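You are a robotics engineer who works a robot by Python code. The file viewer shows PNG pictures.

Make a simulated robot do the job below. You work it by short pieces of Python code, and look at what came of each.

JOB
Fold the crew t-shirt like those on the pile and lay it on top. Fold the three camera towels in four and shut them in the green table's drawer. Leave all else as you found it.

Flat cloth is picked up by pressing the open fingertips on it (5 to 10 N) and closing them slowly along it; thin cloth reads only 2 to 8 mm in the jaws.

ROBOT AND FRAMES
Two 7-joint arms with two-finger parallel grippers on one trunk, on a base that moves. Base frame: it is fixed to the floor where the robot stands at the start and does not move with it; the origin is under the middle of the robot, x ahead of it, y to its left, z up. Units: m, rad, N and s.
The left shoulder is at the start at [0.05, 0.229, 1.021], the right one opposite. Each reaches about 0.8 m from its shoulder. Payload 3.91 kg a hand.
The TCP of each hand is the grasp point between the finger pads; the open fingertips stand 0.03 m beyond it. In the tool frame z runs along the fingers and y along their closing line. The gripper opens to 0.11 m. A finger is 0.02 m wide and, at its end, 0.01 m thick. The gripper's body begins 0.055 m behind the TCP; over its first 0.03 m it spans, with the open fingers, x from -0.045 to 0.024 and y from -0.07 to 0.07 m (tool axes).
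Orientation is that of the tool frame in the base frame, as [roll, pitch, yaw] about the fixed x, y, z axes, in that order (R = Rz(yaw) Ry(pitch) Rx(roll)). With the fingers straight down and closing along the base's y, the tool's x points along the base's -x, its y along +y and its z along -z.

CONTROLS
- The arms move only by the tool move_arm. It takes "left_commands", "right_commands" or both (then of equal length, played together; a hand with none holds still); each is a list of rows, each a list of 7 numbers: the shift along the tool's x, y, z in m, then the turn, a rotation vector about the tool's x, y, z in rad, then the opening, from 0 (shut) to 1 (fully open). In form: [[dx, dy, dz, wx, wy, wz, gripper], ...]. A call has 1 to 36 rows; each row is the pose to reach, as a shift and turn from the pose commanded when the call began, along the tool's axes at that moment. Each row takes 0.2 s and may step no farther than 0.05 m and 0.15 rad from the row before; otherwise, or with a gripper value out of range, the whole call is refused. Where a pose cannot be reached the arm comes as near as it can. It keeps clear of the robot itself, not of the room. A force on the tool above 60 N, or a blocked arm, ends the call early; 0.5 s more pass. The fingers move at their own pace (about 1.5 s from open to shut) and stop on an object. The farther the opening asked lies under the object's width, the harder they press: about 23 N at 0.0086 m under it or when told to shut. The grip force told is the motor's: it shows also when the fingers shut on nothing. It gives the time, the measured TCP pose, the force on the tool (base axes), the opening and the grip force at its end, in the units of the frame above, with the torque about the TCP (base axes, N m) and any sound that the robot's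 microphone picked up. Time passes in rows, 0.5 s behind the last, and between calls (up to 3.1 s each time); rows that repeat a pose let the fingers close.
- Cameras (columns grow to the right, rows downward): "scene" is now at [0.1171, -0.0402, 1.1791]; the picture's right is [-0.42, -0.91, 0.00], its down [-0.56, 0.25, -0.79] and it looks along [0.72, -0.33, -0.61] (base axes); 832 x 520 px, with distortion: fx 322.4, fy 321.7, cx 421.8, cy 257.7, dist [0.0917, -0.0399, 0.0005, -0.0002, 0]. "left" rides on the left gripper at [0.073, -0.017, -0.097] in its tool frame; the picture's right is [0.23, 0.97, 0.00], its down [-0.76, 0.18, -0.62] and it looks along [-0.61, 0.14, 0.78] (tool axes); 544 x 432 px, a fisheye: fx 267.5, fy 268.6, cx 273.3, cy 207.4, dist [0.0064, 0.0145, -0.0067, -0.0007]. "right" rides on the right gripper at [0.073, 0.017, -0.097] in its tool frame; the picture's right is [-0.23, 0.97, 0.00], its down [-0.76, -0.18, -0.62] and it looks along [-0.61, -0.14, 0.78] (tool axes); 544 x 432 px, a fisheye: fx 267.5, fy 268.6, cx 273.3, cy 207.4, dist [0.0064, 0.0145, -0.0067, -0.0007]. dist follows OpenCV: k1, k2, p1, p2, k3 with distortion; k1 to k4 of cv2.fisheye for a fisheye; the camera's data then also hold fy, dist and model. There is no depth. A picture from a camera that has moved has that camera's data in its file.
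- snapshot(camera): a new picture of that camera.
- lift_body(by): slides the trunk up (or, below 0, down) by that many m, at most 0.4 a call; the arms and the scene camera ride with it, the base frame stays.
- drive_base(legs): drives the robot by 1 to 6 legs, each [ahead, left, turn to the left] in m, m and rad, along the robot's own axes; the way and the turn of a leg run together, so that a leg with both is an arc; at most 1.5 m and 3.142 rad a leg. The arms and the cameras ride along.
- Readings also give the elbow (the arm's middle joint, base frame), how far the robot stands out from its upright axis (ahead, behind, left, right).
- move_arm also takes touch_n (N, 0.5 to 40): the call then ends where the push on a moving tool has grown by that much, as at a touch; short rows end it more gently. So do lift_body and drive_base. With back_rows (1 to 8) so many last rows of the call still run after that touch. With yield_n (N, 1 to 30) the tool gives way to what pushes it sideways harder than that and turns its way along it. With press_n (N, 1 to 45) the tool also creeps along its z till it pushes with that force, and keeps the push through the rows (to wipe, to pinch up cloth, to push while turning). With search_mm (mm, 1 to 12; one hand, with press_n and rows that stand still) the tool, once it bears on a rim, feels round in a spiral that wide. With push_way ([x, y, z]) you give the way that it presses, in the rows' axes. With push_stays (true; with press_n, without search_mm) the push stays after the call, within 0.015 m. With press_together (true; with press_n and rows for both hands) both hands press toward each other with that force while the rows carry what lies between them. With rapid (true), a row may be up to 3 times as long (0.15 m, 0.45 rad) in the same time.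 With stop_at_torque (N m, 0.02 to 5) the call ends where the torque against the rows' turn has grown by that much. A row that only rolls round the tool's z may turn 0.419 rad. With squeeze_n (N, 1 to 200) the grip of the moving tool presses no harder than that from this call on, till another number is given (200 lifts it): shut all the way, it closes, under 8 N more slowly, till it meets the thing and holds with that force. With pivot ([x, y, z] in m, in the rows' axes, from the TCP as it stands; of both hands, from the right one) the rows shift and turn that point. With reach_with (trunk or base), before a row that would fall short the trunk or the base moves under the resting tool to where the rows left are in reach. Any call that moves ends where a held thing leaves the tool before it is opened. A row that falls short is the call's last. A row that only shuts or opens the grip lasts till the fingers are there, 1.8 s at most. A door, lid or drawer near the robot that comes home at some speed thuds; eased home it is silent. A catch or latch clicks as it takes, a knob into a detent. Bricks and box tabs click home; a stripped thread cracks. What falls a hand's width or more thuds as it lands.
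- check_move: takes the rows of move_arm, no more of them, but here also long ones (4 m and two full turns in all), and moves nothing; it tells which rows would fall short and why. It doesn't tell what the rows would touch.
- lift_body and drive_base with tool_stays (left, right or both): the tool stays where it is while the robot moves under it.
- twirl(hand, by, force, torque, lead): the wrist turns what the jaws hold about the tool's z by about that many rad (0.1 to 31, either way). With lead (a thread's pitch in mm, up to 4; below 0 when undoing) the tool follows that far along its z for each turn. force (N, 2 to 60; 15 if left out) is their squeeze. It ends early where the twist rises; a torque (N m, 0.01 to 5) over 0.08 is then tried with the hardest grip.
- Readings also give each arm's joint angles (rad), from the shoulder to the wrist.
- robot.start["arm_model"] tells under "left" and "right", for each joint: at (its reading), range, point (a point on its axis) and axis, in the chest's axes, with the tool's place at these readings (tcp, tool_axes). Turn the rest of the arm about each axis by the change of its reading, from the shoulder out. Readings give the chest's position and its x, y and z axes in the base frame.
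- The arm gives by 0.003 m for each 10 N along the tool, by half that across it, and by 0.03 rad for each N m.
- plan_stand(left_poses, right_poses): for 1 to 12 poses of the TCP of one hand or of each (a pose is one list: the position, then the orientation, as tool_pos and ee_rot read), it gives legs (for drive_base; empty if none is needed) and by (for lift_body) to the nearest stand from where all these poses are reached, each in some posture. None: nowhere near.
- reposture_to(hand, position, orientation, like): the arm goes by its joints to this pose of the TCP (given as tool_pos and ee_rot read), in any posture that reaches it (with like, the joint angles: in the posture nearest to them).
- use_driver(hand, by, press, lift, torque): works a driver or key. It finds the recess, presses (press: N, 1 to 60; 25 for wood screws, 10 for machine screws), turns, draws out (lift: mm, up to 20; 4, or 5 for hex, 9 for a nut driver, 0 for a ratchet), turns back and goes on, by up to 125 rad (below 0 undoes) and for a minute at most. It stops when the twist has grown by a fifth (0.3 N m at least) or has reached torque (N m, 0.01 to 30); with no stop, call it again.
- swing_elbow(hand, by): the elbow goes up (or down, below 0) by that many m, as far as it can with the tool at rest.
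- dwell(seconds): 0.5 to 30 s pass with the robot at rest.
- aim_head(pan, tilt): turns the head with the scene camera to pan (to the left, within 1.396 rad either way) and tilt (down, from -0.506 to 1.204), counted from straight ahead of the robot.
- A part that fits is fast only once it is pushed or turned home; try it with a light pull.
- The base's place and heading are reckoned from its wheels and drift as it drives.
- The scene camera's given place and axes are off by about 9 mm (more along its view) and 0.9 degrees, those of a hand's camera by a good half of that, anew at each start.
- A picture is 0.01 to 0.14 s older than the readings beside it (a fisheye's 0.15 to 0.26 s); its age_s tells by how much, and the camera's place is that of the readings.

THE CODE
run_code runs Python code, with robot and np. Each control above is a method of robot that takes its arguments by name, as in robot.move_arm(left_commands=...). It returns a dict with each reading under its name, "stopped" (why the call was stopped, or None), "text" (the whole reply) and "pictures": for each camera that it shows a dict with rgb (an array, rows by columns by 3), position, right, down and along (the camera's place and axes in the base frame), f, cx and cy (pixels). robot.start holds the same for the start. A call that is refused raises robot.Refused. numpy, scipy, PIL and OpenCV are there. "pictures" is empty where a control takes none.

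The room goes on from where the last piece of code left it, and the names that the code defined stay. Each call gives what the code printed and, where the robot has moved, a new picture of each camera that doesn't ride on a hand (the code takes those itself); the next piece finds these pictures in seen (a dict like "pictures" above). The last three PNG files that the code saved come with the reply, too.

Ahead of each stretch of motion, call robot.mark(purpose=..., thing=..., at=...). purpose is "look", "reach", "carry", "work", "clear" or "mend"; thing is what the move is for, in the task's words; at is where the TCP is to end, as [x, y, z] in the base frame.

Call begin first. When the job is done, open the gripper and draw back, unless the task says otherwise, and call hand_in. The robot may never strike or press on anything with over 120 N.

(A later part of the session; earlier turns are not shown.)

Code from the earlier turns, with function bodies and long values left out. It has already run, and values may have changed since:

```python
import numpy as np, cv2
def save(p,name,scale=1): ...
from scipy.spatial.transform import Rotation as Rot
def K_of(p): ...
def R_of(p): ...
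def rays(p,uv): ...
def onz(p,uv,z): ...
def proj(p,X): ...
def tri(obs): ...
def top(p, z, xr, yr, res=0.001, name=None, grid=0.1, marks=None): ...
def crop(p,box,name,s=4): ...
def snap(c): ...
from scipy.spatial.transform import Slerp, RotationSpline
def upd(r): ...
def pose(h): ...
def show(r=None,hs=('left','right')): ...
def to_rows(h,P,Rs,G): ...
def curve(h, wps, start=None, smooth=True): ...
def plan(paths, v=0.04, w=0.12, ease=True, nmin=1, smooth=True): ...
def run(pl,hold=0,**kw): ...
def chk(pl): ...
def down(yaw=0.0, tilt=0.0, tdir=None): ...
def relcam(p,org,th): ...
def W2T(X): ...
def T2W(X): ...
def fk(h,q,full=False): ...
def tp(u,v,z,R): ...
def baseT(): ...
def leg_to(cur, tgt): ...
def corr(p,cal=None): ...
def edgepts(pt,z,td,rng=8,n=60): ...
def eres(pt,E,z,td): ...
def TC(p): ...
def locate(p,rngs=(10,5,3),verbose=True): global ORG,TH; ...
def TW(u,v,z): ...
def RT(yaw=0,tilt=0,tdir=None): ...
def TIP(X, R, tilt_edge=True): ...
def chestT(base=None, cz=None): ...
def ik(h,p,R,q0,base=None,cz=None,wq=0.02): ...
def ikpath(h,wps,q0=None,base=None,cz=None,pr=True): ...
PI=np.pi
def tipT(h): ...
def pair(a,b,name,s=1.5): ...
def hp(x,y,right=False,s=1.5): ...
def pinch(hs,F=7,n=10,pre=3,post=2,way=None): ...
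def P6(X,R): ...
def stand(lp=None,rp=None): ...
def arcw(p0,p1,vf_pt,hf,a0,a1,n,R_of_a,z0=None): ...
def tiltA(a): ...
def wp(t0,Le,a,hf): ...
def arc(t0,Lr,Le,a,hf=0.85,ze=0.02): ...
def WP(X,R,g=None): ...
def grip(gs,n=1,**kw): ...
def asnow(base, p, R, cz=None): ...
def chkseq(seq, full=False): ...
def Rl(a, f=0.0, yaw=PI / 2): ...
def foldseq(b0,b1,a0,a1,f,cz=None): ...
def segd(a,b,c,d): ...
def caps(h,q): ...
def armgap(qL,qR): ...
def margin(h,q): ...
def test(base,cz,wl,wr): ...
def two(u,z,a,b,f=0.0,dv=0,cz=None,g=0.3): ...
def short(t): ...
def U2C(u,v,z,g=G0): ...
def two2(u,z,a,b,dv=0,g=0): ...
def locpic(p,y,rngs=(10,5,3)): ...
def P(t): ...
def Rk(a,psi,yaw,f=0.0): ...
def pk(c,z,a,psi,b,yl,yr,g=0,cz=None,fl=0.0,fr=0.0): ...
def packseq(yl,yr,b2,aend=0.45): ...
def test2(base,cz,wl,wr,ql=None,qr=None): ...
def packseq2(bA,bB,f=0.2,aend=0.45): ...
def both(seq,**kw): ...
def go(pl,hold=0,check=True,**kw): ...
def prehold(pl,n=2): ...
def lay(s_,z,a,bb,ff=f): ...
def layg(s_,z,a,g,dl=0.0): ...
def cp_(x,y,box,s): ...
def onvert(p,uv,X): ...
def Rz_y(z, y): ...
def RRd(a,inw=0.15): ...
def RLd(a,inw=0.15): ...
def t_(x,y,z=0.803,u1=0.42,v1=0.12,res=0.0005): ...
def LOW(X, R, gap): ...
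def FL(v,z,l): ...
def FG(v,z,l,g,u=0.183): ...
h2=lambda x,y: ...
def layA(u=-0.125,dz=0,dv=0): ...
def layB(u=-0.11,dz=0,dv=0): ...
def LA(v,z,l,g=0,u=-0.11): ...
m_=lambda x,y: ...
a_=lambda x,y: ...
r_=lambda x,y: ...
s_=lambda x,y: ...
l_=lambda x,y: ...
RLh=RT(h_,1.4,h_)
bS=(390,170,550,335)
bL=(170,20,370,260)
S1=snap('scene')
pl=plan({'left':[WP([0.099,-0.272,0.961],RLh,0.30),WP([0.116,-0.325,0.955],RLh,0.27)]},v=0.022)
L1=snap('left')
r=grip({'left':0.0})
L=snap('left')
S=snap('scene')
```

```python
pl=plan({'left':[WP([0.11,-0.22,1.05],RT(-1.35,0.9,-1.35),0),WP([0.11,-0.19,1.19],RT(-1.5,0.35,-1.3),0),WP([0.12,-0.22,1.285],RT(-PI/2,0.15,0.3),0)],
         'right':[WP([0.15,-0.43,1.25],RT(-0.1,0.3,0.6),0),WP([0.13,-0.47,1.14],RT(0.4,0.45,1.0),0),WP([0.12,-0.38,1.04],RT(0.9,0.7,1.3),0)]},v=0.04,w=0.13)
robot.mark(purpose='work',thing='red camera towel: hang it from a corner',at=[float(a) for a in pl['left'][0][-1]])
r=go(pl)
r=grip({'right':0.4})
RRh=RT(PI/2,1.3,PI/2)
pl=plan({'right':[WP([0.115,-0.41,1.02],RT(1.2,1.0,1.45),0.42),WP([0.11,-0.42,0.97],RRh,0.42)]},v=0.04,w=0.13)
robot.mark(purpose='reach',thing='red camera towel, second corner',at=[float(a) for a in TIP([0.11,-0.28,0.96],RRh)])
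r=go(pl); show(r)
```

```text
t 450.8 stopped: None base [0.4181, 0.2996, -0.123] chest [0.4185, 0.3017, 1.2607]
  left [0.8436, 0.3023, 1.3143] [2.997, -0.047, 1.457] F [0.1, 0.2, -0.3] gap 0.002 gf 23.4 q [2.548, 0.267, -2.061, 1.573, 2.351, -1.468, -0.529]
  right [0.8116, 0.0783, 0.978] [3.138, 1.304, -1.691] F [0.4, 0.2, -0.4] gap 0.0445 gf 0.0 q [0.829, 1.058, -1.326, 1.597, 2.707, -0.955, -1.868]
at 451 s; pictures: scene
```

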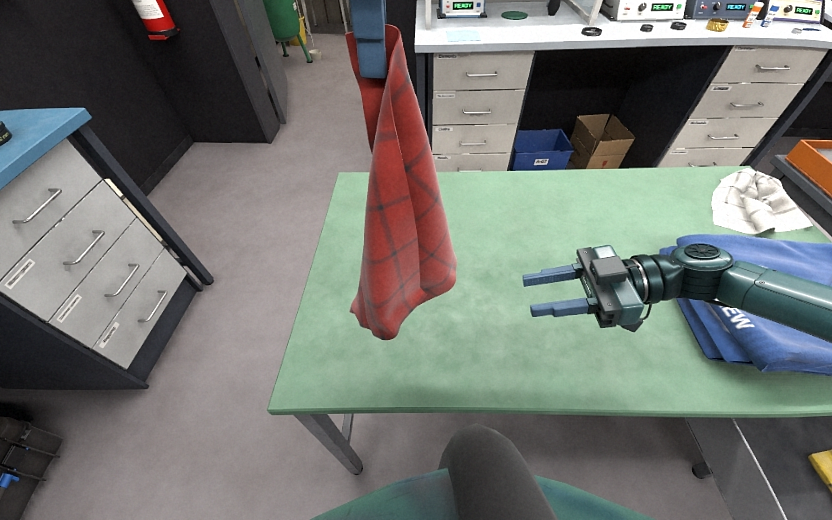

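```python
S=snap('scene'); R=snap('right'); L=snap('left')
bS=(320,40,520,380); crop(S,bS,'Sc.png',4); bR=(170,10,380,260); crop(R,bR,'Rc.png',5); save(L,'L.png',2)
```

```text
at 452 s; pictures: Sc.png, Rc.png, L.png
```

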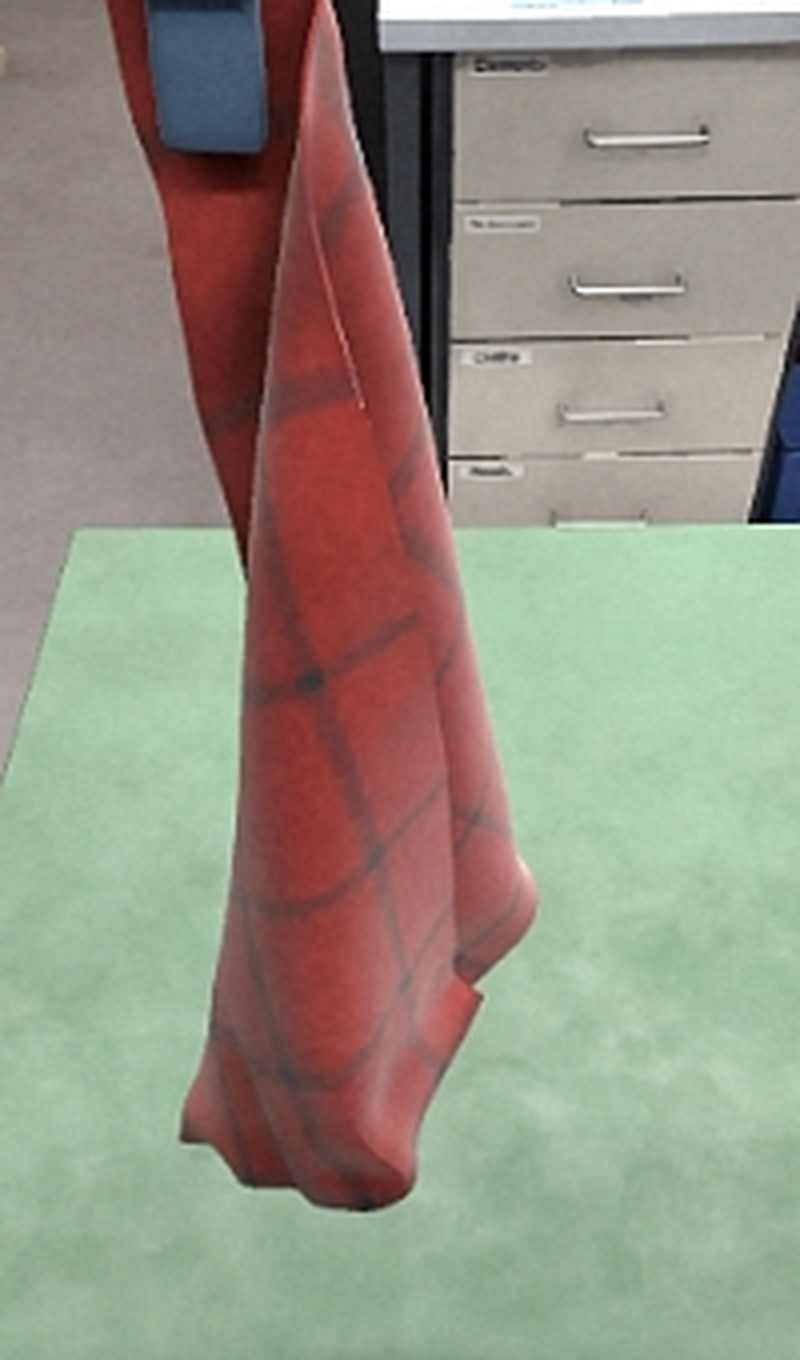

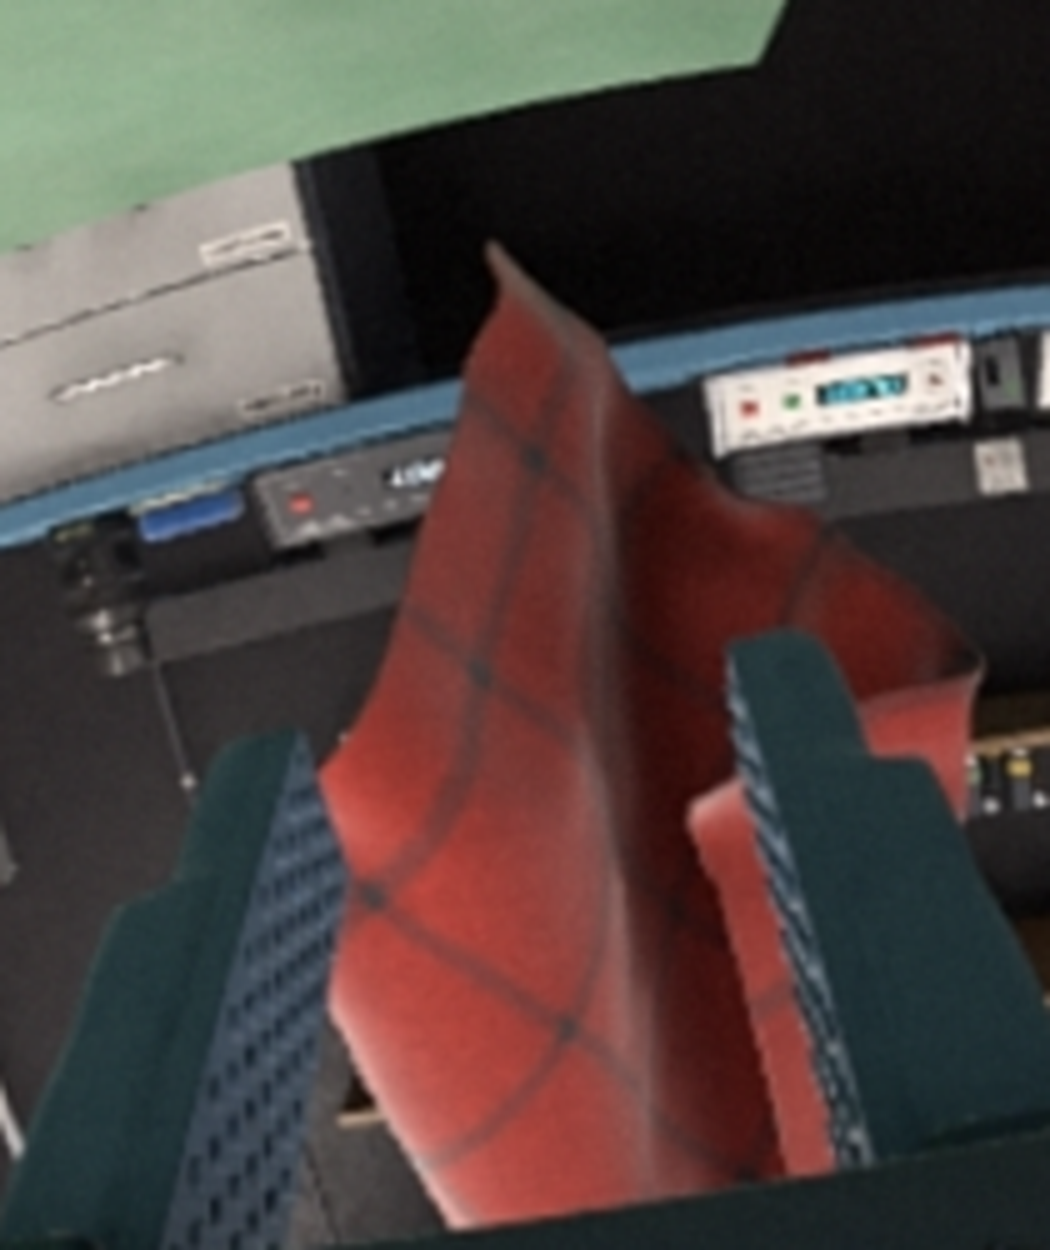

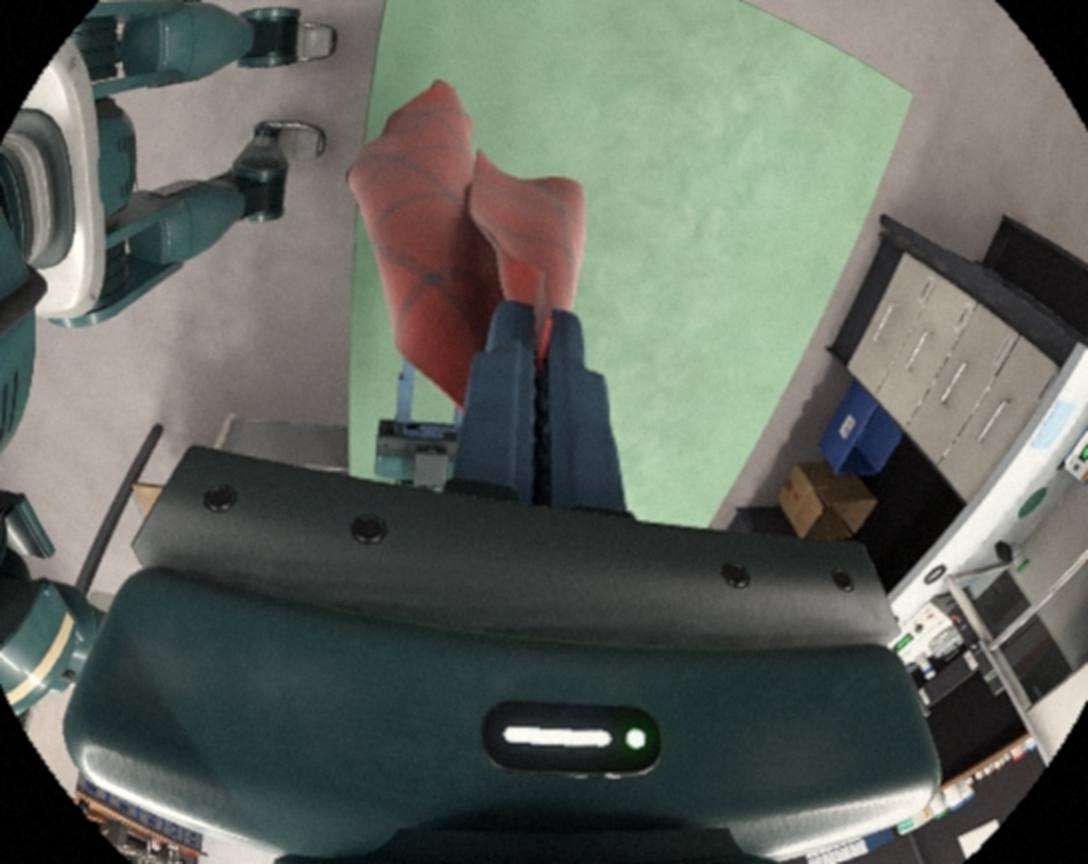

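```python
r=upd(robot.dwell(seconds=3.0))
S0=snap('scene')
```

```text
at 458 s; pictures: scene
```

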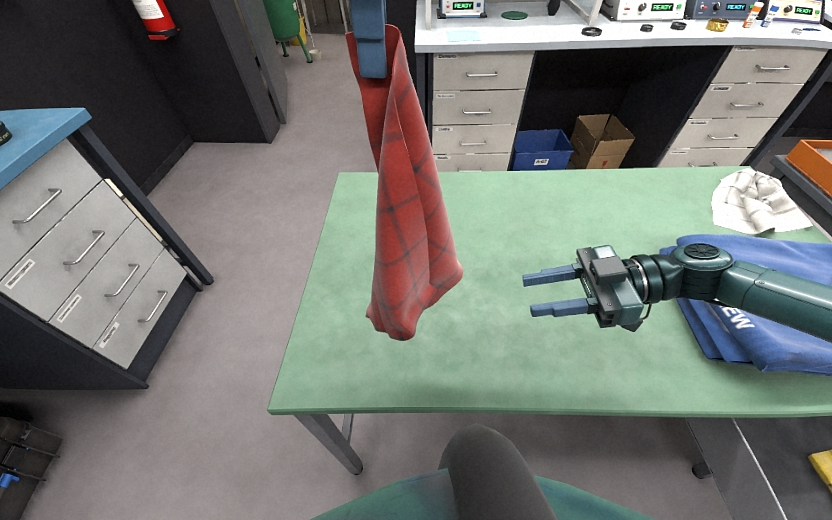

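```python
S=snap('scene'); R=snap('right'); print(np.abs(S['rgb'].astype(int)-S0['rgb'])[200:345,340:470].mean())
bS=(335,190,485,350); crop(S,bS,'Sc.png',6); bR=(220,40,400,260); crop(R,bR,'Rc.png',5)
```

```text
2.0558797524314767
at 458 s; pictures: Sc.png, Rc.png
```

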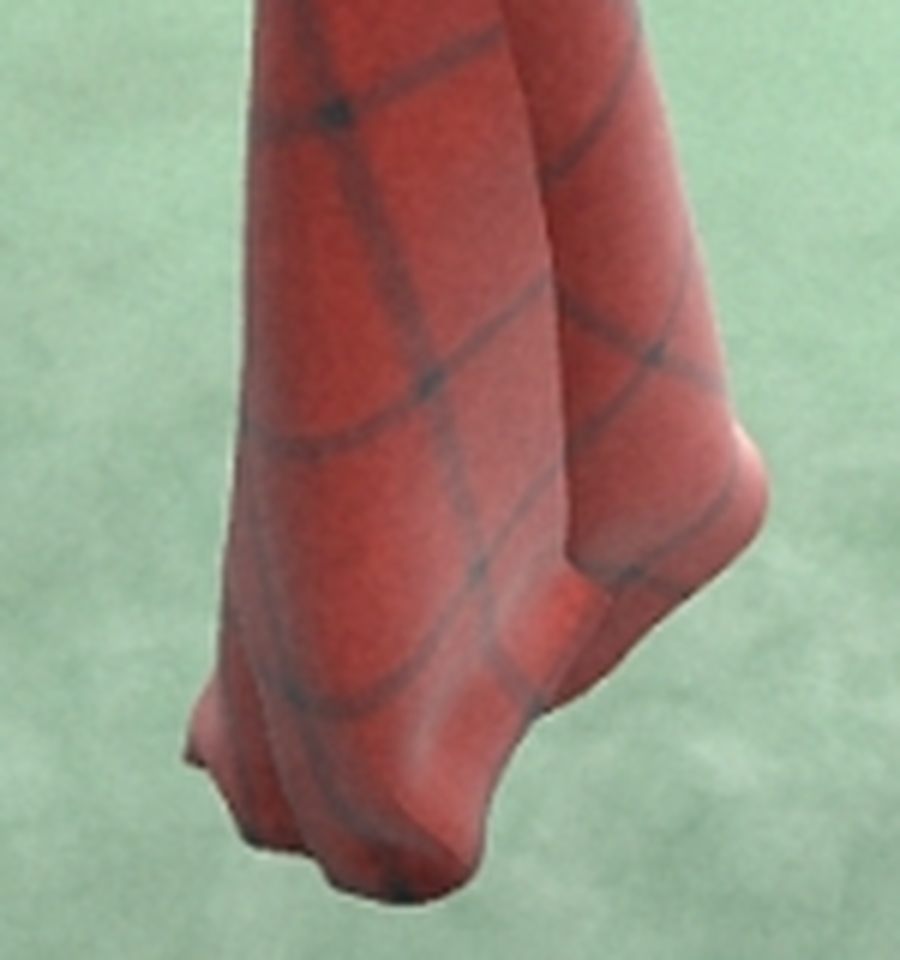

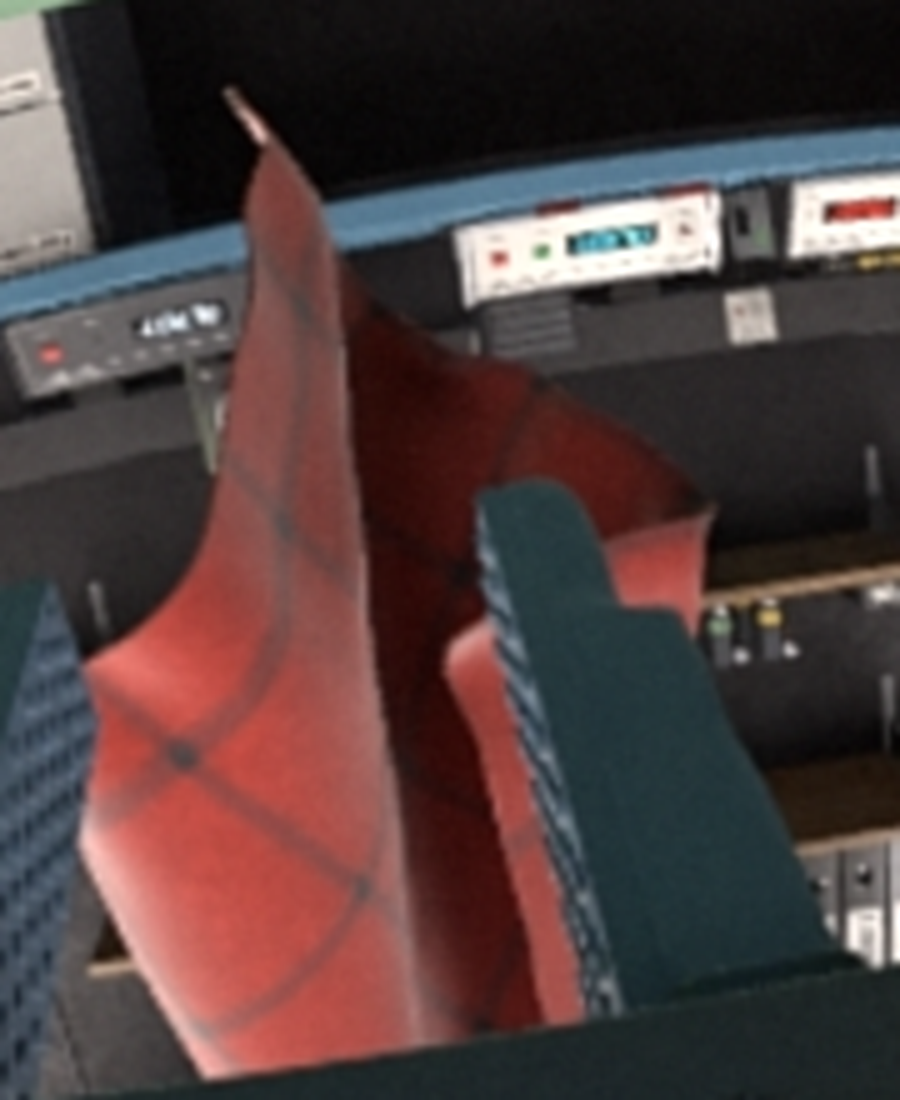

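```python
s_=lambda x,y:(TC(S),cp_(x,y,bS,6)); r_=lambda x,y:(TC(R),cp_(x,y,bR,5))
for n,o in {'corner':[s_(615,595),r_(450,648)],'kink':[s_(568,558),r_(460,700)],'e1':[s_(562,465),r_(500,840)],'b2':[s_(400,895),r_(700,505)],'lobe':[s_(480,860),r_(705,520)],'diag':[s_(190,760),r_(228,90)],'fd':[s_(655,355),r_(182,755)],'fd2':[s_(630,575),r_(285,530)]}.items():
    X,e=tri(o); print(n,X.round(3),np.round(e,4))
for uv in [(615,595),(540,708),(495,790),(480,860),(478,570)]:
    print(uv,onz(TC(S),[cp_(*uv,bS,6)],0.965).round(3))
```

```text
corner [ 0.09  -0.285  1.014] [0.0022 0.0022]
kink [ 0.09  -0.274  1.029] [0.0021 0.0021]
e1 [ 0.086 -0.272  1.066] [0.0026 0.0026]
b2 [ 0.02  -0.237  1.002] [0.0013 0.0013]
lobe [ 0.025 -0.254  1.003] [0.0034 0.0034]
diag [ 0.122 -0.162  0.873] [0.0084 0.0084]
fd [ 0.153 -0.295  1.025] [0.0054 0.0054]
fd2 [ 0.119 -0.29   0.981] [0.0027 0.0027]
(615, 595) [[ 0.127 -0.288  0.965]]
(540, 708) [[ 0.092 -0.267  0.965]]
(495, 790) [[ 0.068 -0.256  0.965]]
(480, 860) [[ 0.049 -0.253  0.965]]
(478, 570) [[ 0.136 -0.251  0.965]]
at 458 s; pictures: none, as the robot has not moved
```

```python
h_=1.95; RRh=RT(h_,1.35,h_); d=np.array([np.cos(h_),np.sin(h_),-0.22]); X=np.array([0.0715,-0.259,1.022])
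pl=plan({'right':[WP(X-0.115*d+[0,0,-0.02],RT(1.85,1.33,1.85),0.36),WP(X-0.062*d,RRh,0.33)]},v=0.025)
robot.mark(purpose='reach',thing='red camera towel, second corner',at=[float(a) for a in TIP(X,RRh)])
r=go(pl); show(r,['right'])
S=snap('scene'); R=snap('right'); bS=(345,200,515,350); crop(S,bS,'Sc.png',6); bR=(190,60,380,260); crop(R,bR,'Rc.png',5)
```

```text
t 459.9 stopped: None base [0.4181, 0.2996, -0.123] chest [0.4185, 0.3017, 1.261]
  right [0.819, 0.1839, 1.0426] [3.129, 1.349, -1.321] F [0.4, -0.3, -0.3] gap 0.0362 gf 0.1 q [0.953, 0.749, -1.234, 1.538, 2.51, -1.201, -1.607]
at 460 s; pictures: scene, Sc.png, Rc.png
```

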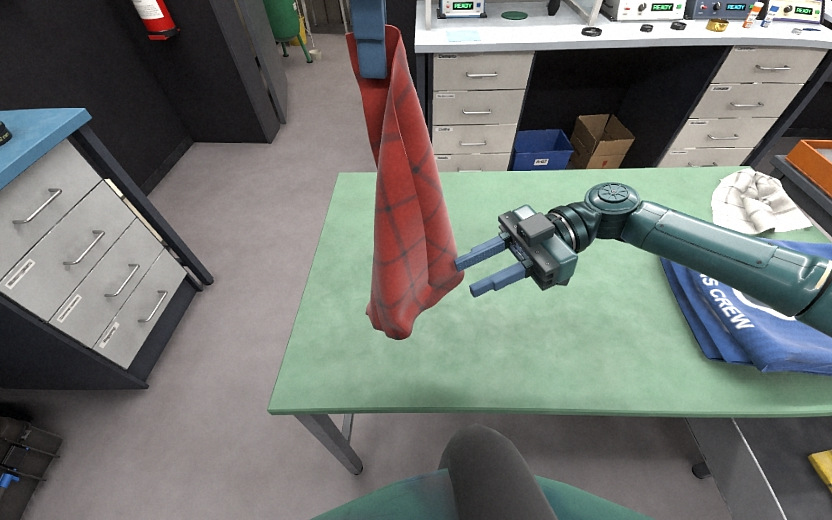

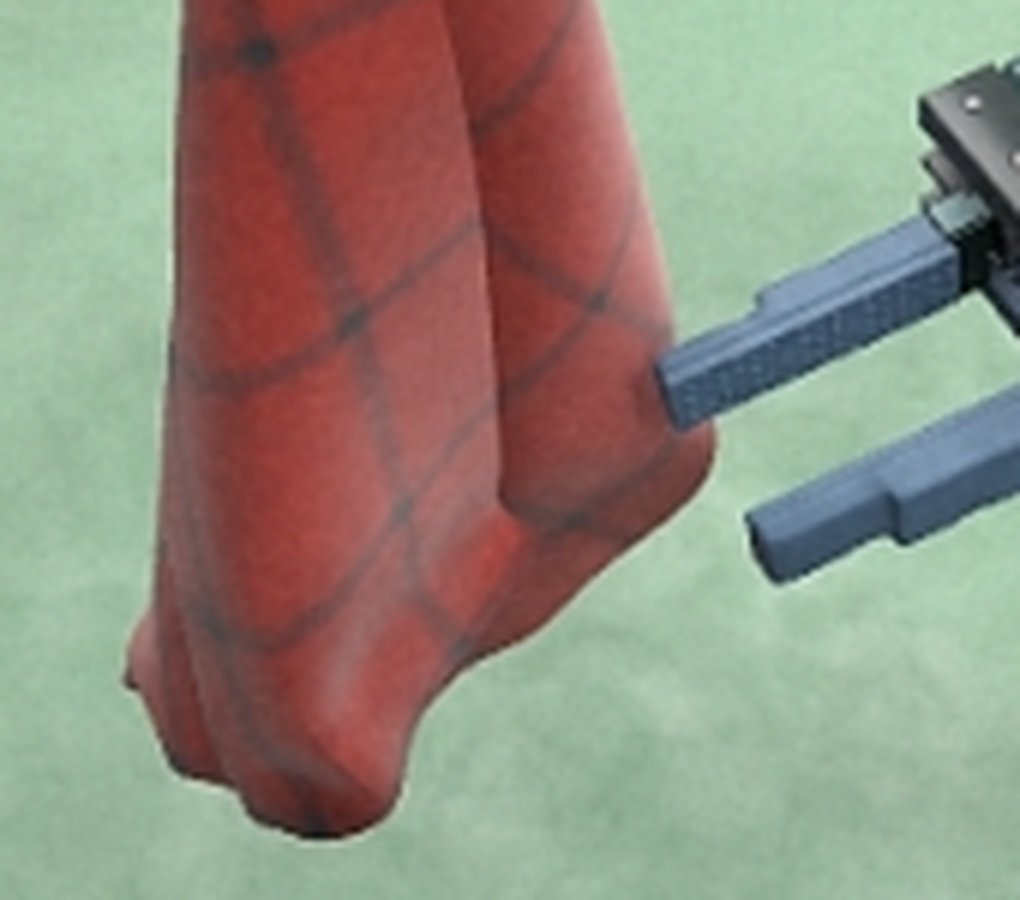

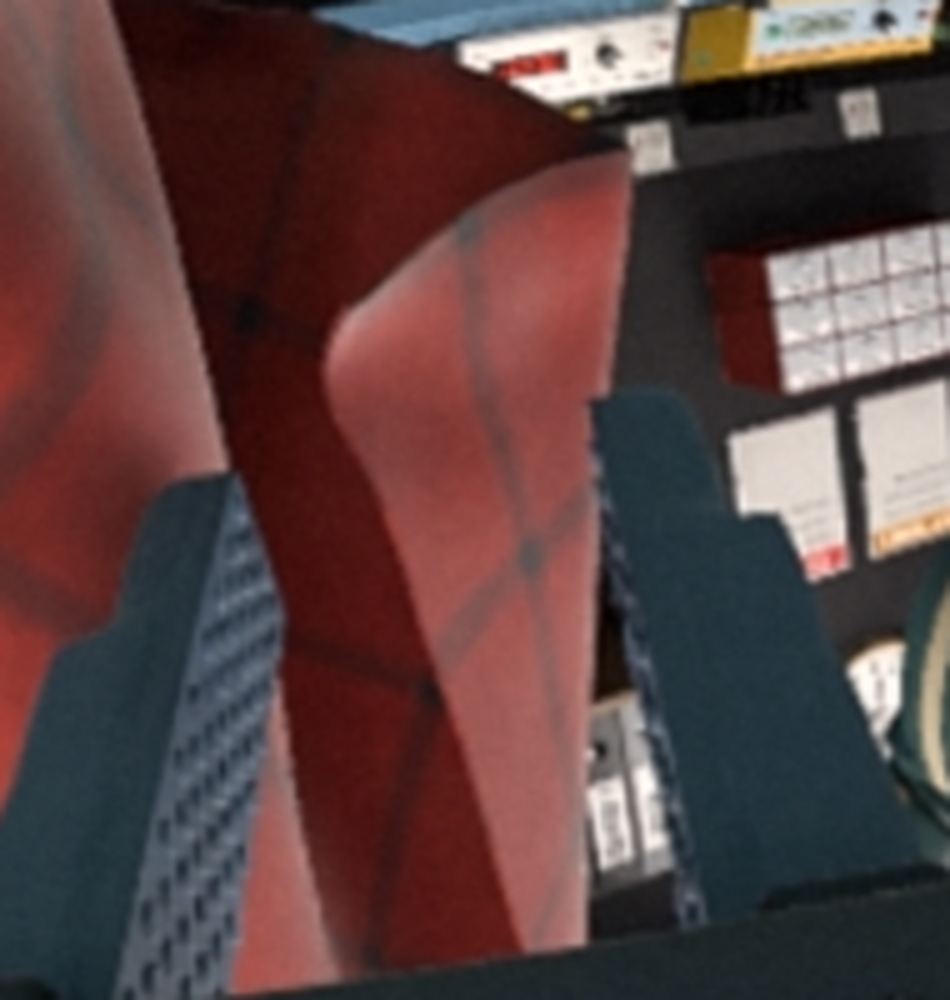

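```python
s_=lambda x,y:(TC(S),cp_(x,y,bS,6)); r_=lambda x,y:(TC(R),cp_(x,y,bR,5))
n_=np.array([np.sin(h_),-np.cos(h_),0]); dd=np.array([np.cos(h_),np.sin(h_),0])
for n,o in {'corner':[s_(548,535),r_(325,365)],'kink':[s_(503,500),r_(345,440)],'e1':[s_(498,408),r_(435,675)],'dot':[s_(465,648),r_(468,232)],'dot2':[s_(402,510),r_(528,555)],'lobedot':[s_(572,520),r_(75,150)]}.items():
    X_,e=tri(o); print(n,X_.round(3),np.round(e,4),'lat',round(X_@n_,3),'along',round(X_@dd,3))
print('tip lat/along',X@n_,X@dd)
```

```text
corner [ 0.091 -0.283  1.018] [0.0012 0.0012] lat -0.02 along -0.297
kink [ 0.09  -0.273  1.031] [0.0003 0.0003] lat -0.017 along -0.287
e1 [ 0.085 -0.271  1.07 ] [0.0006 0.0006] lat -0.021 along -0.284
dot [ 0.064 -0.264  1.008] [0.0012 0.0012] lat -0.039 along -0.269
dot2 [ 0.061 -0.251  1.064] [0.002 0.002] lat -0.036 along -0.256
lobedot [ 0.117 -0.291  0.984] [0.0009 0.0009] lat 0.001 along -0.314
tip lat/along -0.029456215697206654 -0.26706849562761914
at 460 s; pictures: none, as the robot has not moved
```

```python
X=X+0.001*n_+[0,0,0.002]
r=go(plan({'right':[WP(X,RRh,0.33)]},v=0.018)); R1=snap('right')
r=grip({'right':0.0}); show(r,['right'])
S=snap('scene'); R=snap('right'); crop(S,bS,'Sc.png',6); pair(R1,R,'P.png'); print(np.linalg.norm(tipT('left')-tipT('right')))
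```

```text
t 462.5 stopped: None base [0.4181, 0.2996, -0.123] chest [0.4186, 0.3016, 1.2617]
  right [0.8046, 0.2437, 1.0302] [3.133, 1.349, -1.309] F [0.3, -0.2, -0.1] gap 0.002 gf 22.7 q [0.932, 0.651, -1.278, 1.593, 2.445, -1.061, -1.564]
0.2679651911973496
at 463 s; pictures: scene, Sc.png, P.png
```

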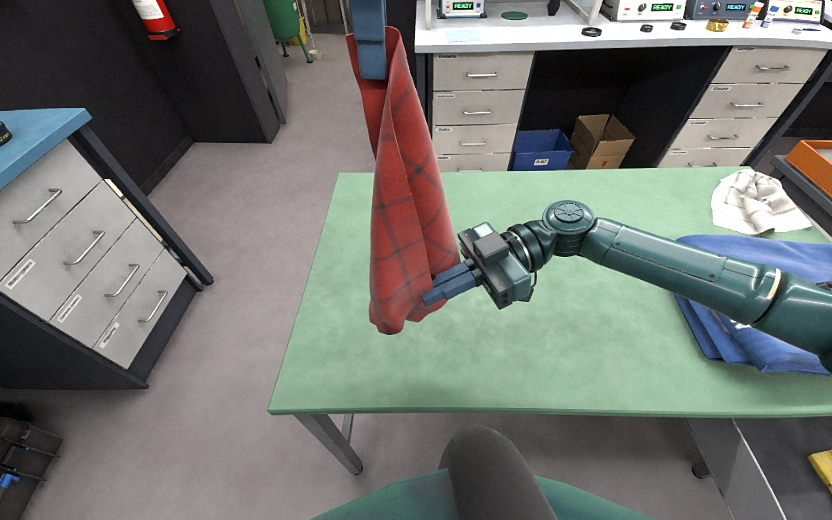

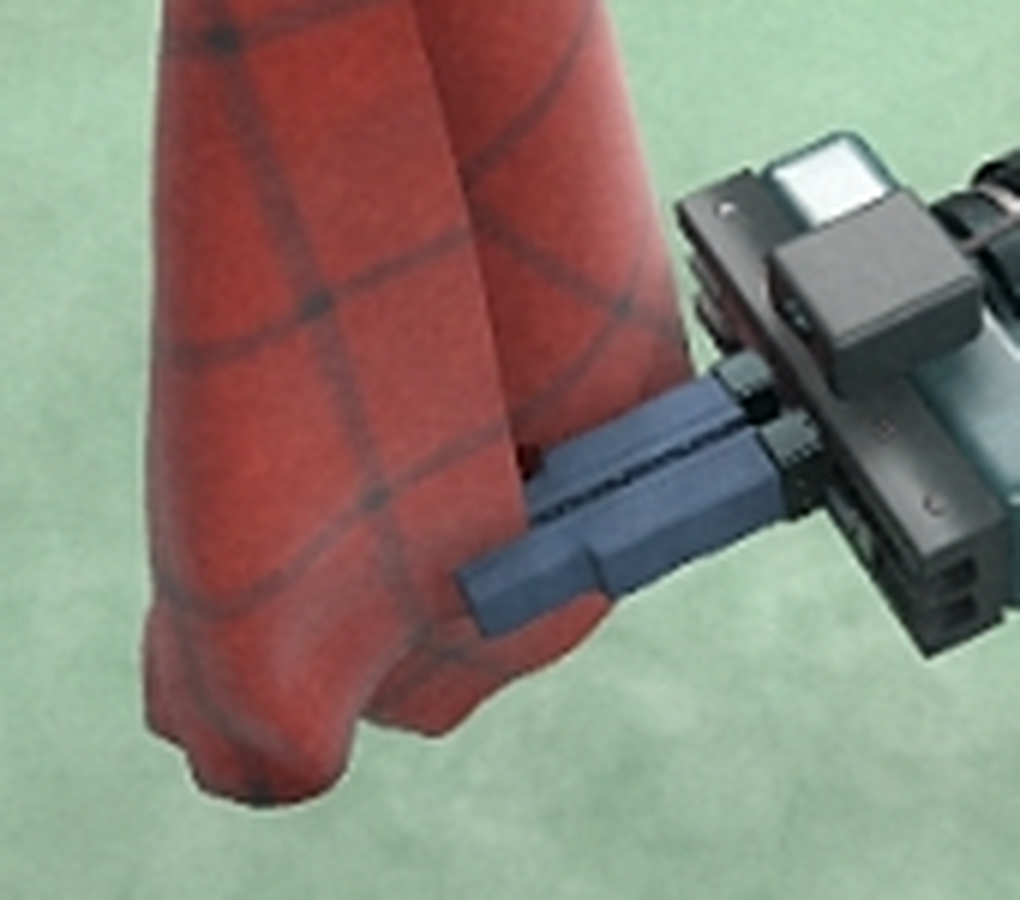

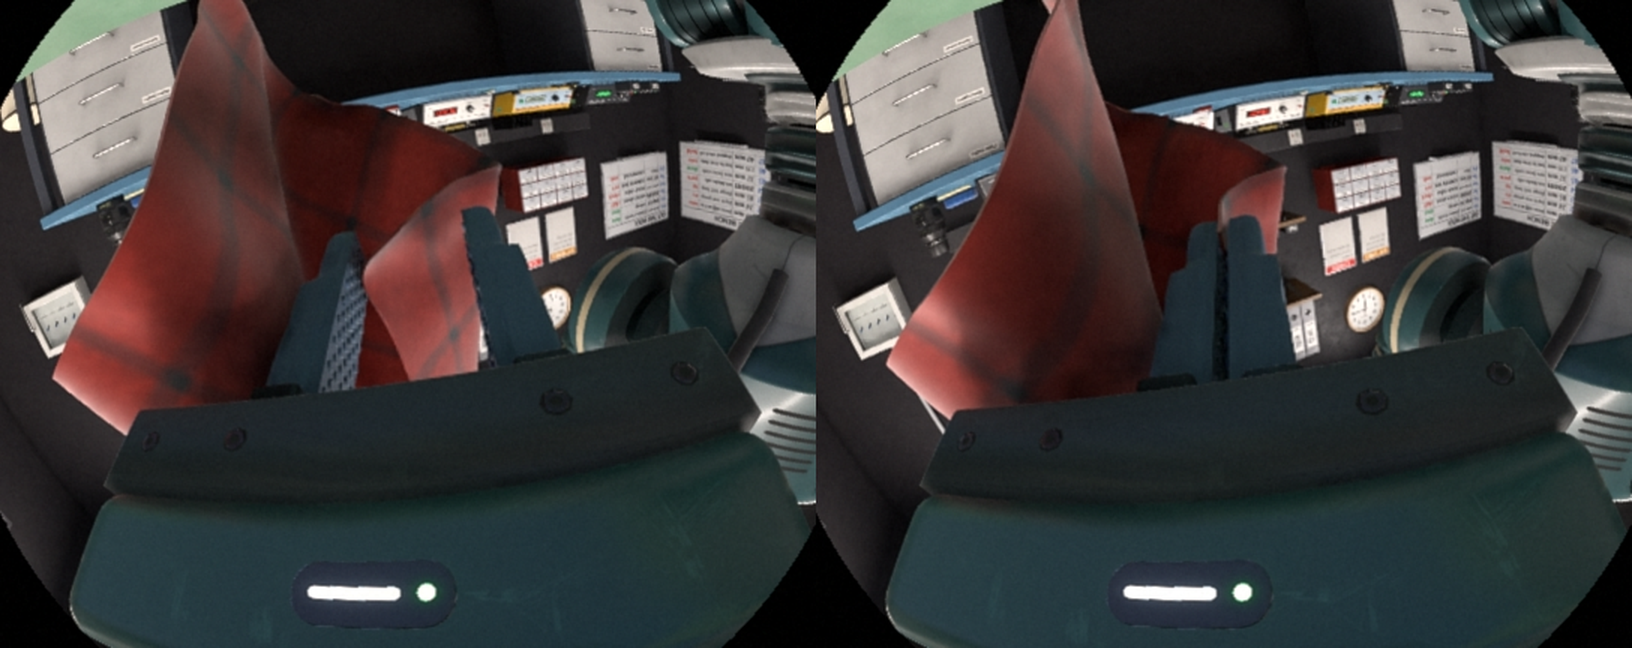

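```python
pL0=tipT('left'); pR0=tipT('right')
pL1=np.array([0.11,0.022,1.19]); d0=pR0-pL0; d1=np.array([0,-0.266,0]); wl=[];wr=[]
sl=Slerp([0,1],Rot.concatenate([pose('left')[1],RLd(0.1,0.1)])); sr=Slerp([0,1],Rot.concatenate([pose('right')[1],RRd(0.1,0.1)]))
for t in np.linspace(0,1,5)[1:]:
    d=(1-t)*d0+t*d1; d*= (0.258 if t<1 else 0.266)/np.linalg.norm(d)
    pl_=pL0+(pL1-pL0)*np.array([t,t,t*t])
    wl.append(WP(pl_,sl(t),0)); wr.append(WP(pl_+d,sr(t),0))
pl=plan({'left':wl,'right':wr},v=0.025,w=0.10)
robot.mark(purpose='work',thing='red camera towel: spread it',at=[float(a) for a in pl['right'][0][-1]])
r=go(pl); show(r)
```

```text
t 466.0 stopped: None base [0.4181, 0.2996, -0.123] chest [0.4186, 0.3016, 1.261]
  left [0.8629, 0.55, 1.2195] [3.045, 0.099, 1.457] F [-0.1, 0.1, 0.1] gap 0.002 gf 23.3 q [2.449, 1.117, -2.152, 1.918, 1.99, -1.534, -0.843]
  right [0.8314, 0.2789, 1.2198] [-3.037, 0.107, -1.693] F [0.0, -0.1, -0.1] gap 0.002 gf 23.2 q [2.002, 0.244, -1.602, 1.658, 1.906, -1.487, -0.15]
at 466 s; pictures: scene
```

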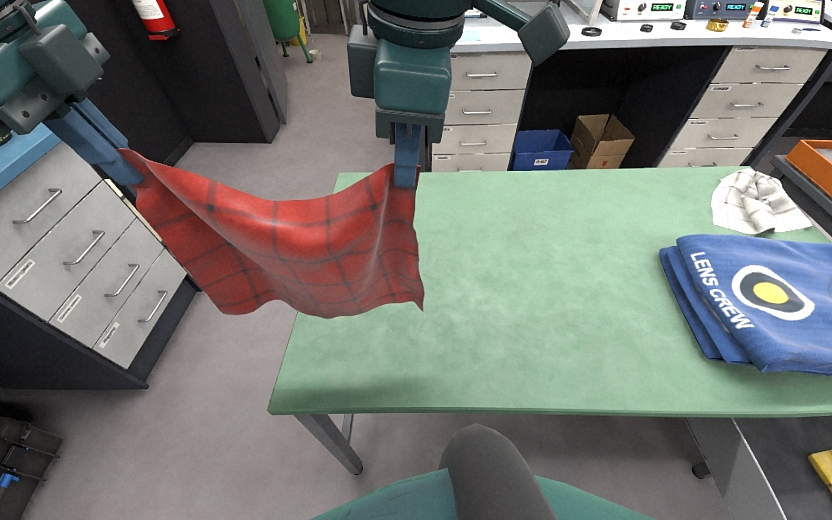

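```python
S=snap('scene'); R=snap('right'); L=snap('left')
bS=(90,140,450,380); crop(S,bS,'Sc.png',4); save(R,'R.png',2); save(L,'L.png',2)
```

```text
at 467 s; pictures: Sc.png, R.png, L.png
```

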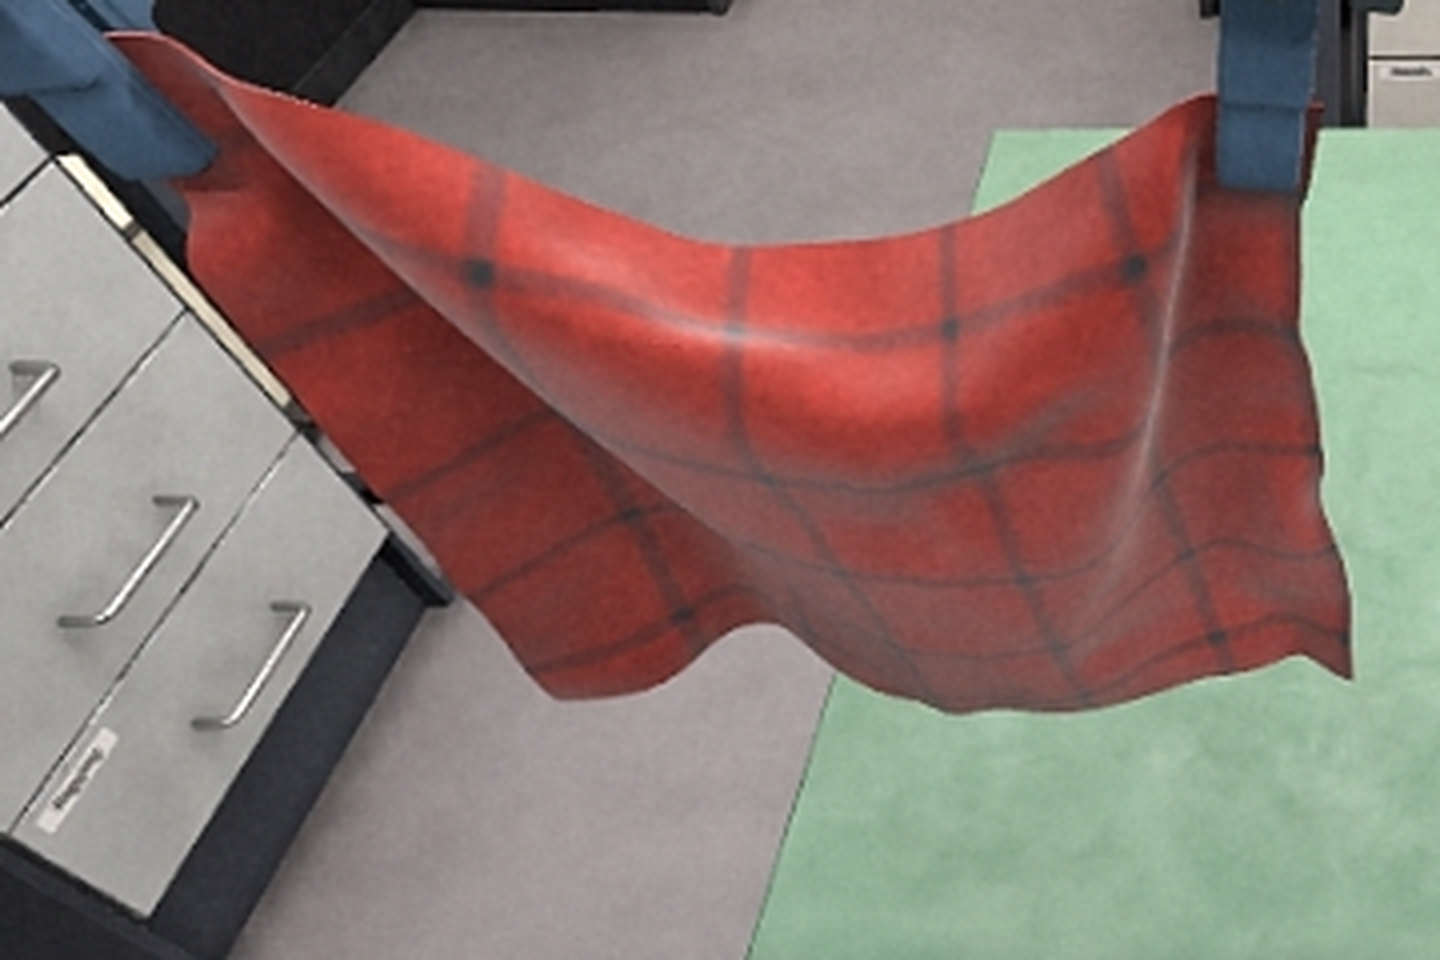

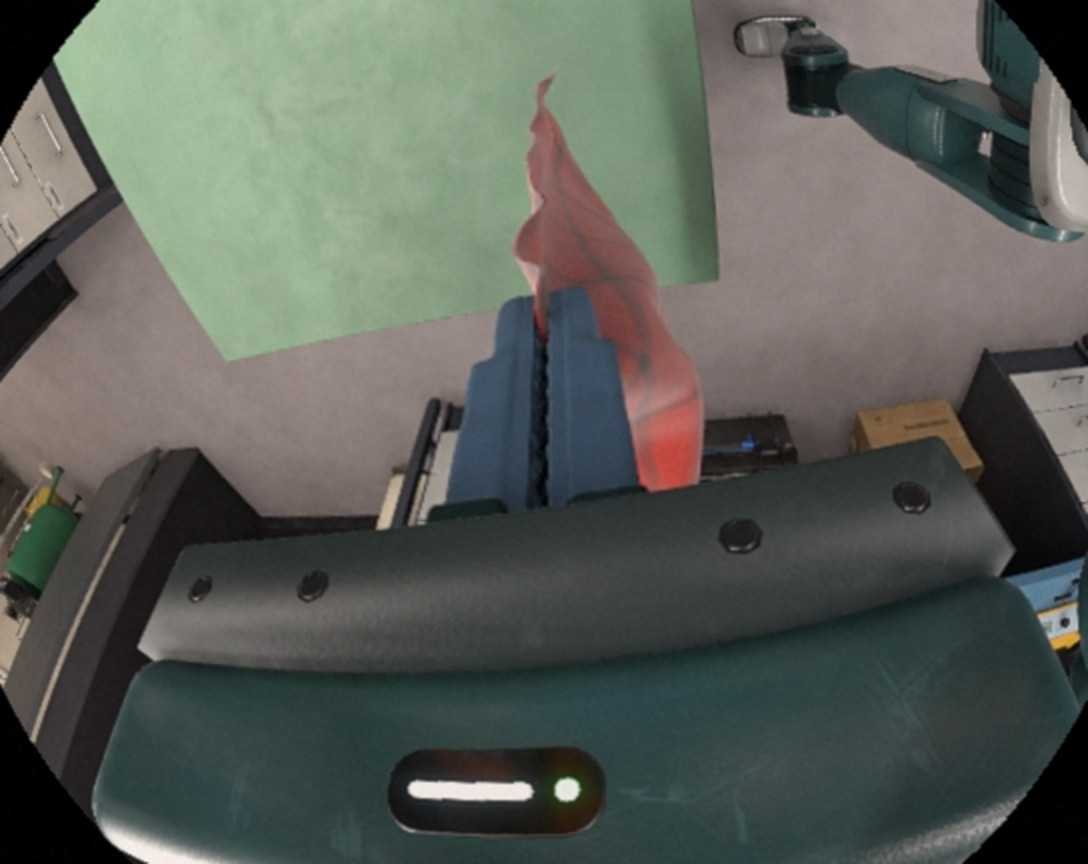

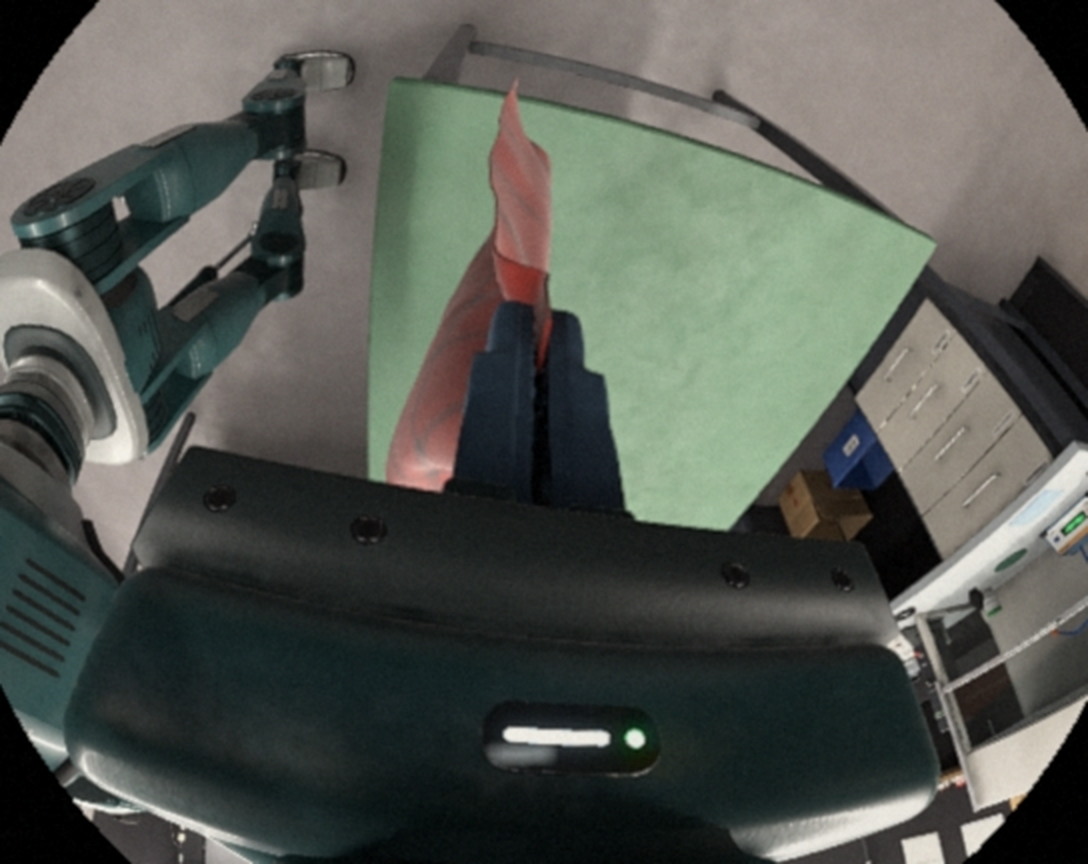

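```python
s_=lambda x,y:(TC(S),cp_(x,y,bS,4)); r_=lambda x,y:(TC(R),h2(x,y)); l_=lambda x,y:(TC(L),h2(x,y))
for n,o in {'BR':[s_(1352,678),r_(555,72)],'BL':[s_(555,697),l_(517,78)]}.items():
    X_,e=tri(o); print(n,X_.round(3),np.round(e,4))
vL,vR=0.022,-0.303
for b in [tuple(baseT()),(-0.28,-0.33,0),(-0.28,-0.35,0)]:
    seq=[(b,1.26,WP([u,vL,z],RLd(a,0.1),0),WP([u,vR,z],RRd(a,0.1),0)) for u,z,a in [(0.11,1.10,0.1),(0.27,0.93,0.0),(0.18,0.88,0.5),(0.12,0.82,0.9)]]
    t1=short(chkseq(seq))
    for cz in (1.11,1.05):
        seq=[(b,cz,WP([0.17,v,z],RT(0,l,-PI/2),0),None) for v,z,l in [(0.05,0.79,1.3),(0.012,0.80,1.3),(-0.03,0.88,0.6),(-0.15,0.93,0.0),(-0.285,0.82,-0.8),(-0.325,0.825,-0.55)]]
        print(np.round(b,2),cz,t1,'//',short(chkseq(seq)))
```

```text
BR [ 0.118 -0.273  0.918] [0.0006 0.0006]
BL [0.102 0.047 0.935] [0.0017 0.0017]
[-0.31 -0.28 -0.01] 1.11 every row is in reach // left : row 5, 6 (row 5: the arm would meet the other arm
[-0.31 -0.28 -0.01] 1.05 every row is in reach // left : row 5, 6 (row 5: the arm would meet the other arm
[-0.28 -0.33  0.  ] 1.11 every row is in reach // left : row 5, 6 (row 5: the arm would meet the other arm
[-0.28 -0.33  0.  ] 1.05 every row is in reach // left : row 5, 6 (row 5: the arm would meet the other arm
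[-0.28 -0.35  0.  ] 1.11 every row is in reach // left : row 5, 6 (row 5: the arm would meet the other arm
[-0.28 -0.35  0.  ] 1.05 every row is in reach // left : row 5, 6 (row 5: the arm would meet the other arm
at 469 s; pictures: scene
```

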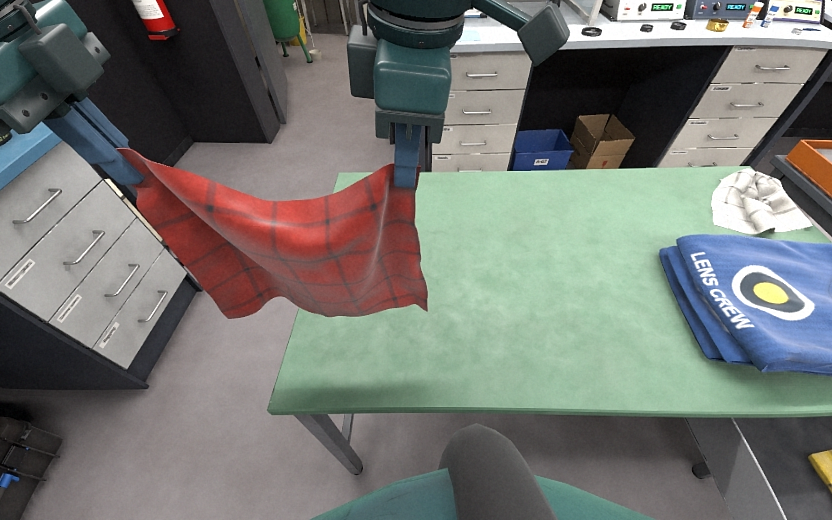

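```python
for b in [tuple(baseT()),(-0.28,-0.33,0),(-0.28,-0.35,0)]:
    for cz in (1.11,1.05):
        seq=[(b,cz,WP([0.17,v,z],RT(0,l,-PI/2),0),WP([0.2,b[1]-0.36,0.95],RRd(0.4),0)) for v,z,l in [(0.05,0.79,1.3),(0.012,0.80,1.3),(-0.03,0.88,0.6),(-0.15,0.93,0.0),(-0.285,0.82,-0.8),(-0.325,0.825,-0.55)]]
        print(np.round(b,2),cz,short(chkseq(seq)))
```

```text
[-0.31 -0.28 -0.01] 1.11 left : row 5 (row 5: joint 2, 6 at its end (1 is at the shoulder)
[-0.31 -0.28 -0.01] 1.05 every row is in reach
[-0.28 -0.33  0.  ] 1.11 every row is in reach
[-0.28 -0.33  0.  ] 1.05 every row is in reach
[-0.28 -0.35  0.  ] 1.11 every row is in reach
[-0.28 -0.35  0.  ] 1.05 every row is in reach
at 469 s; pictures: scene
```

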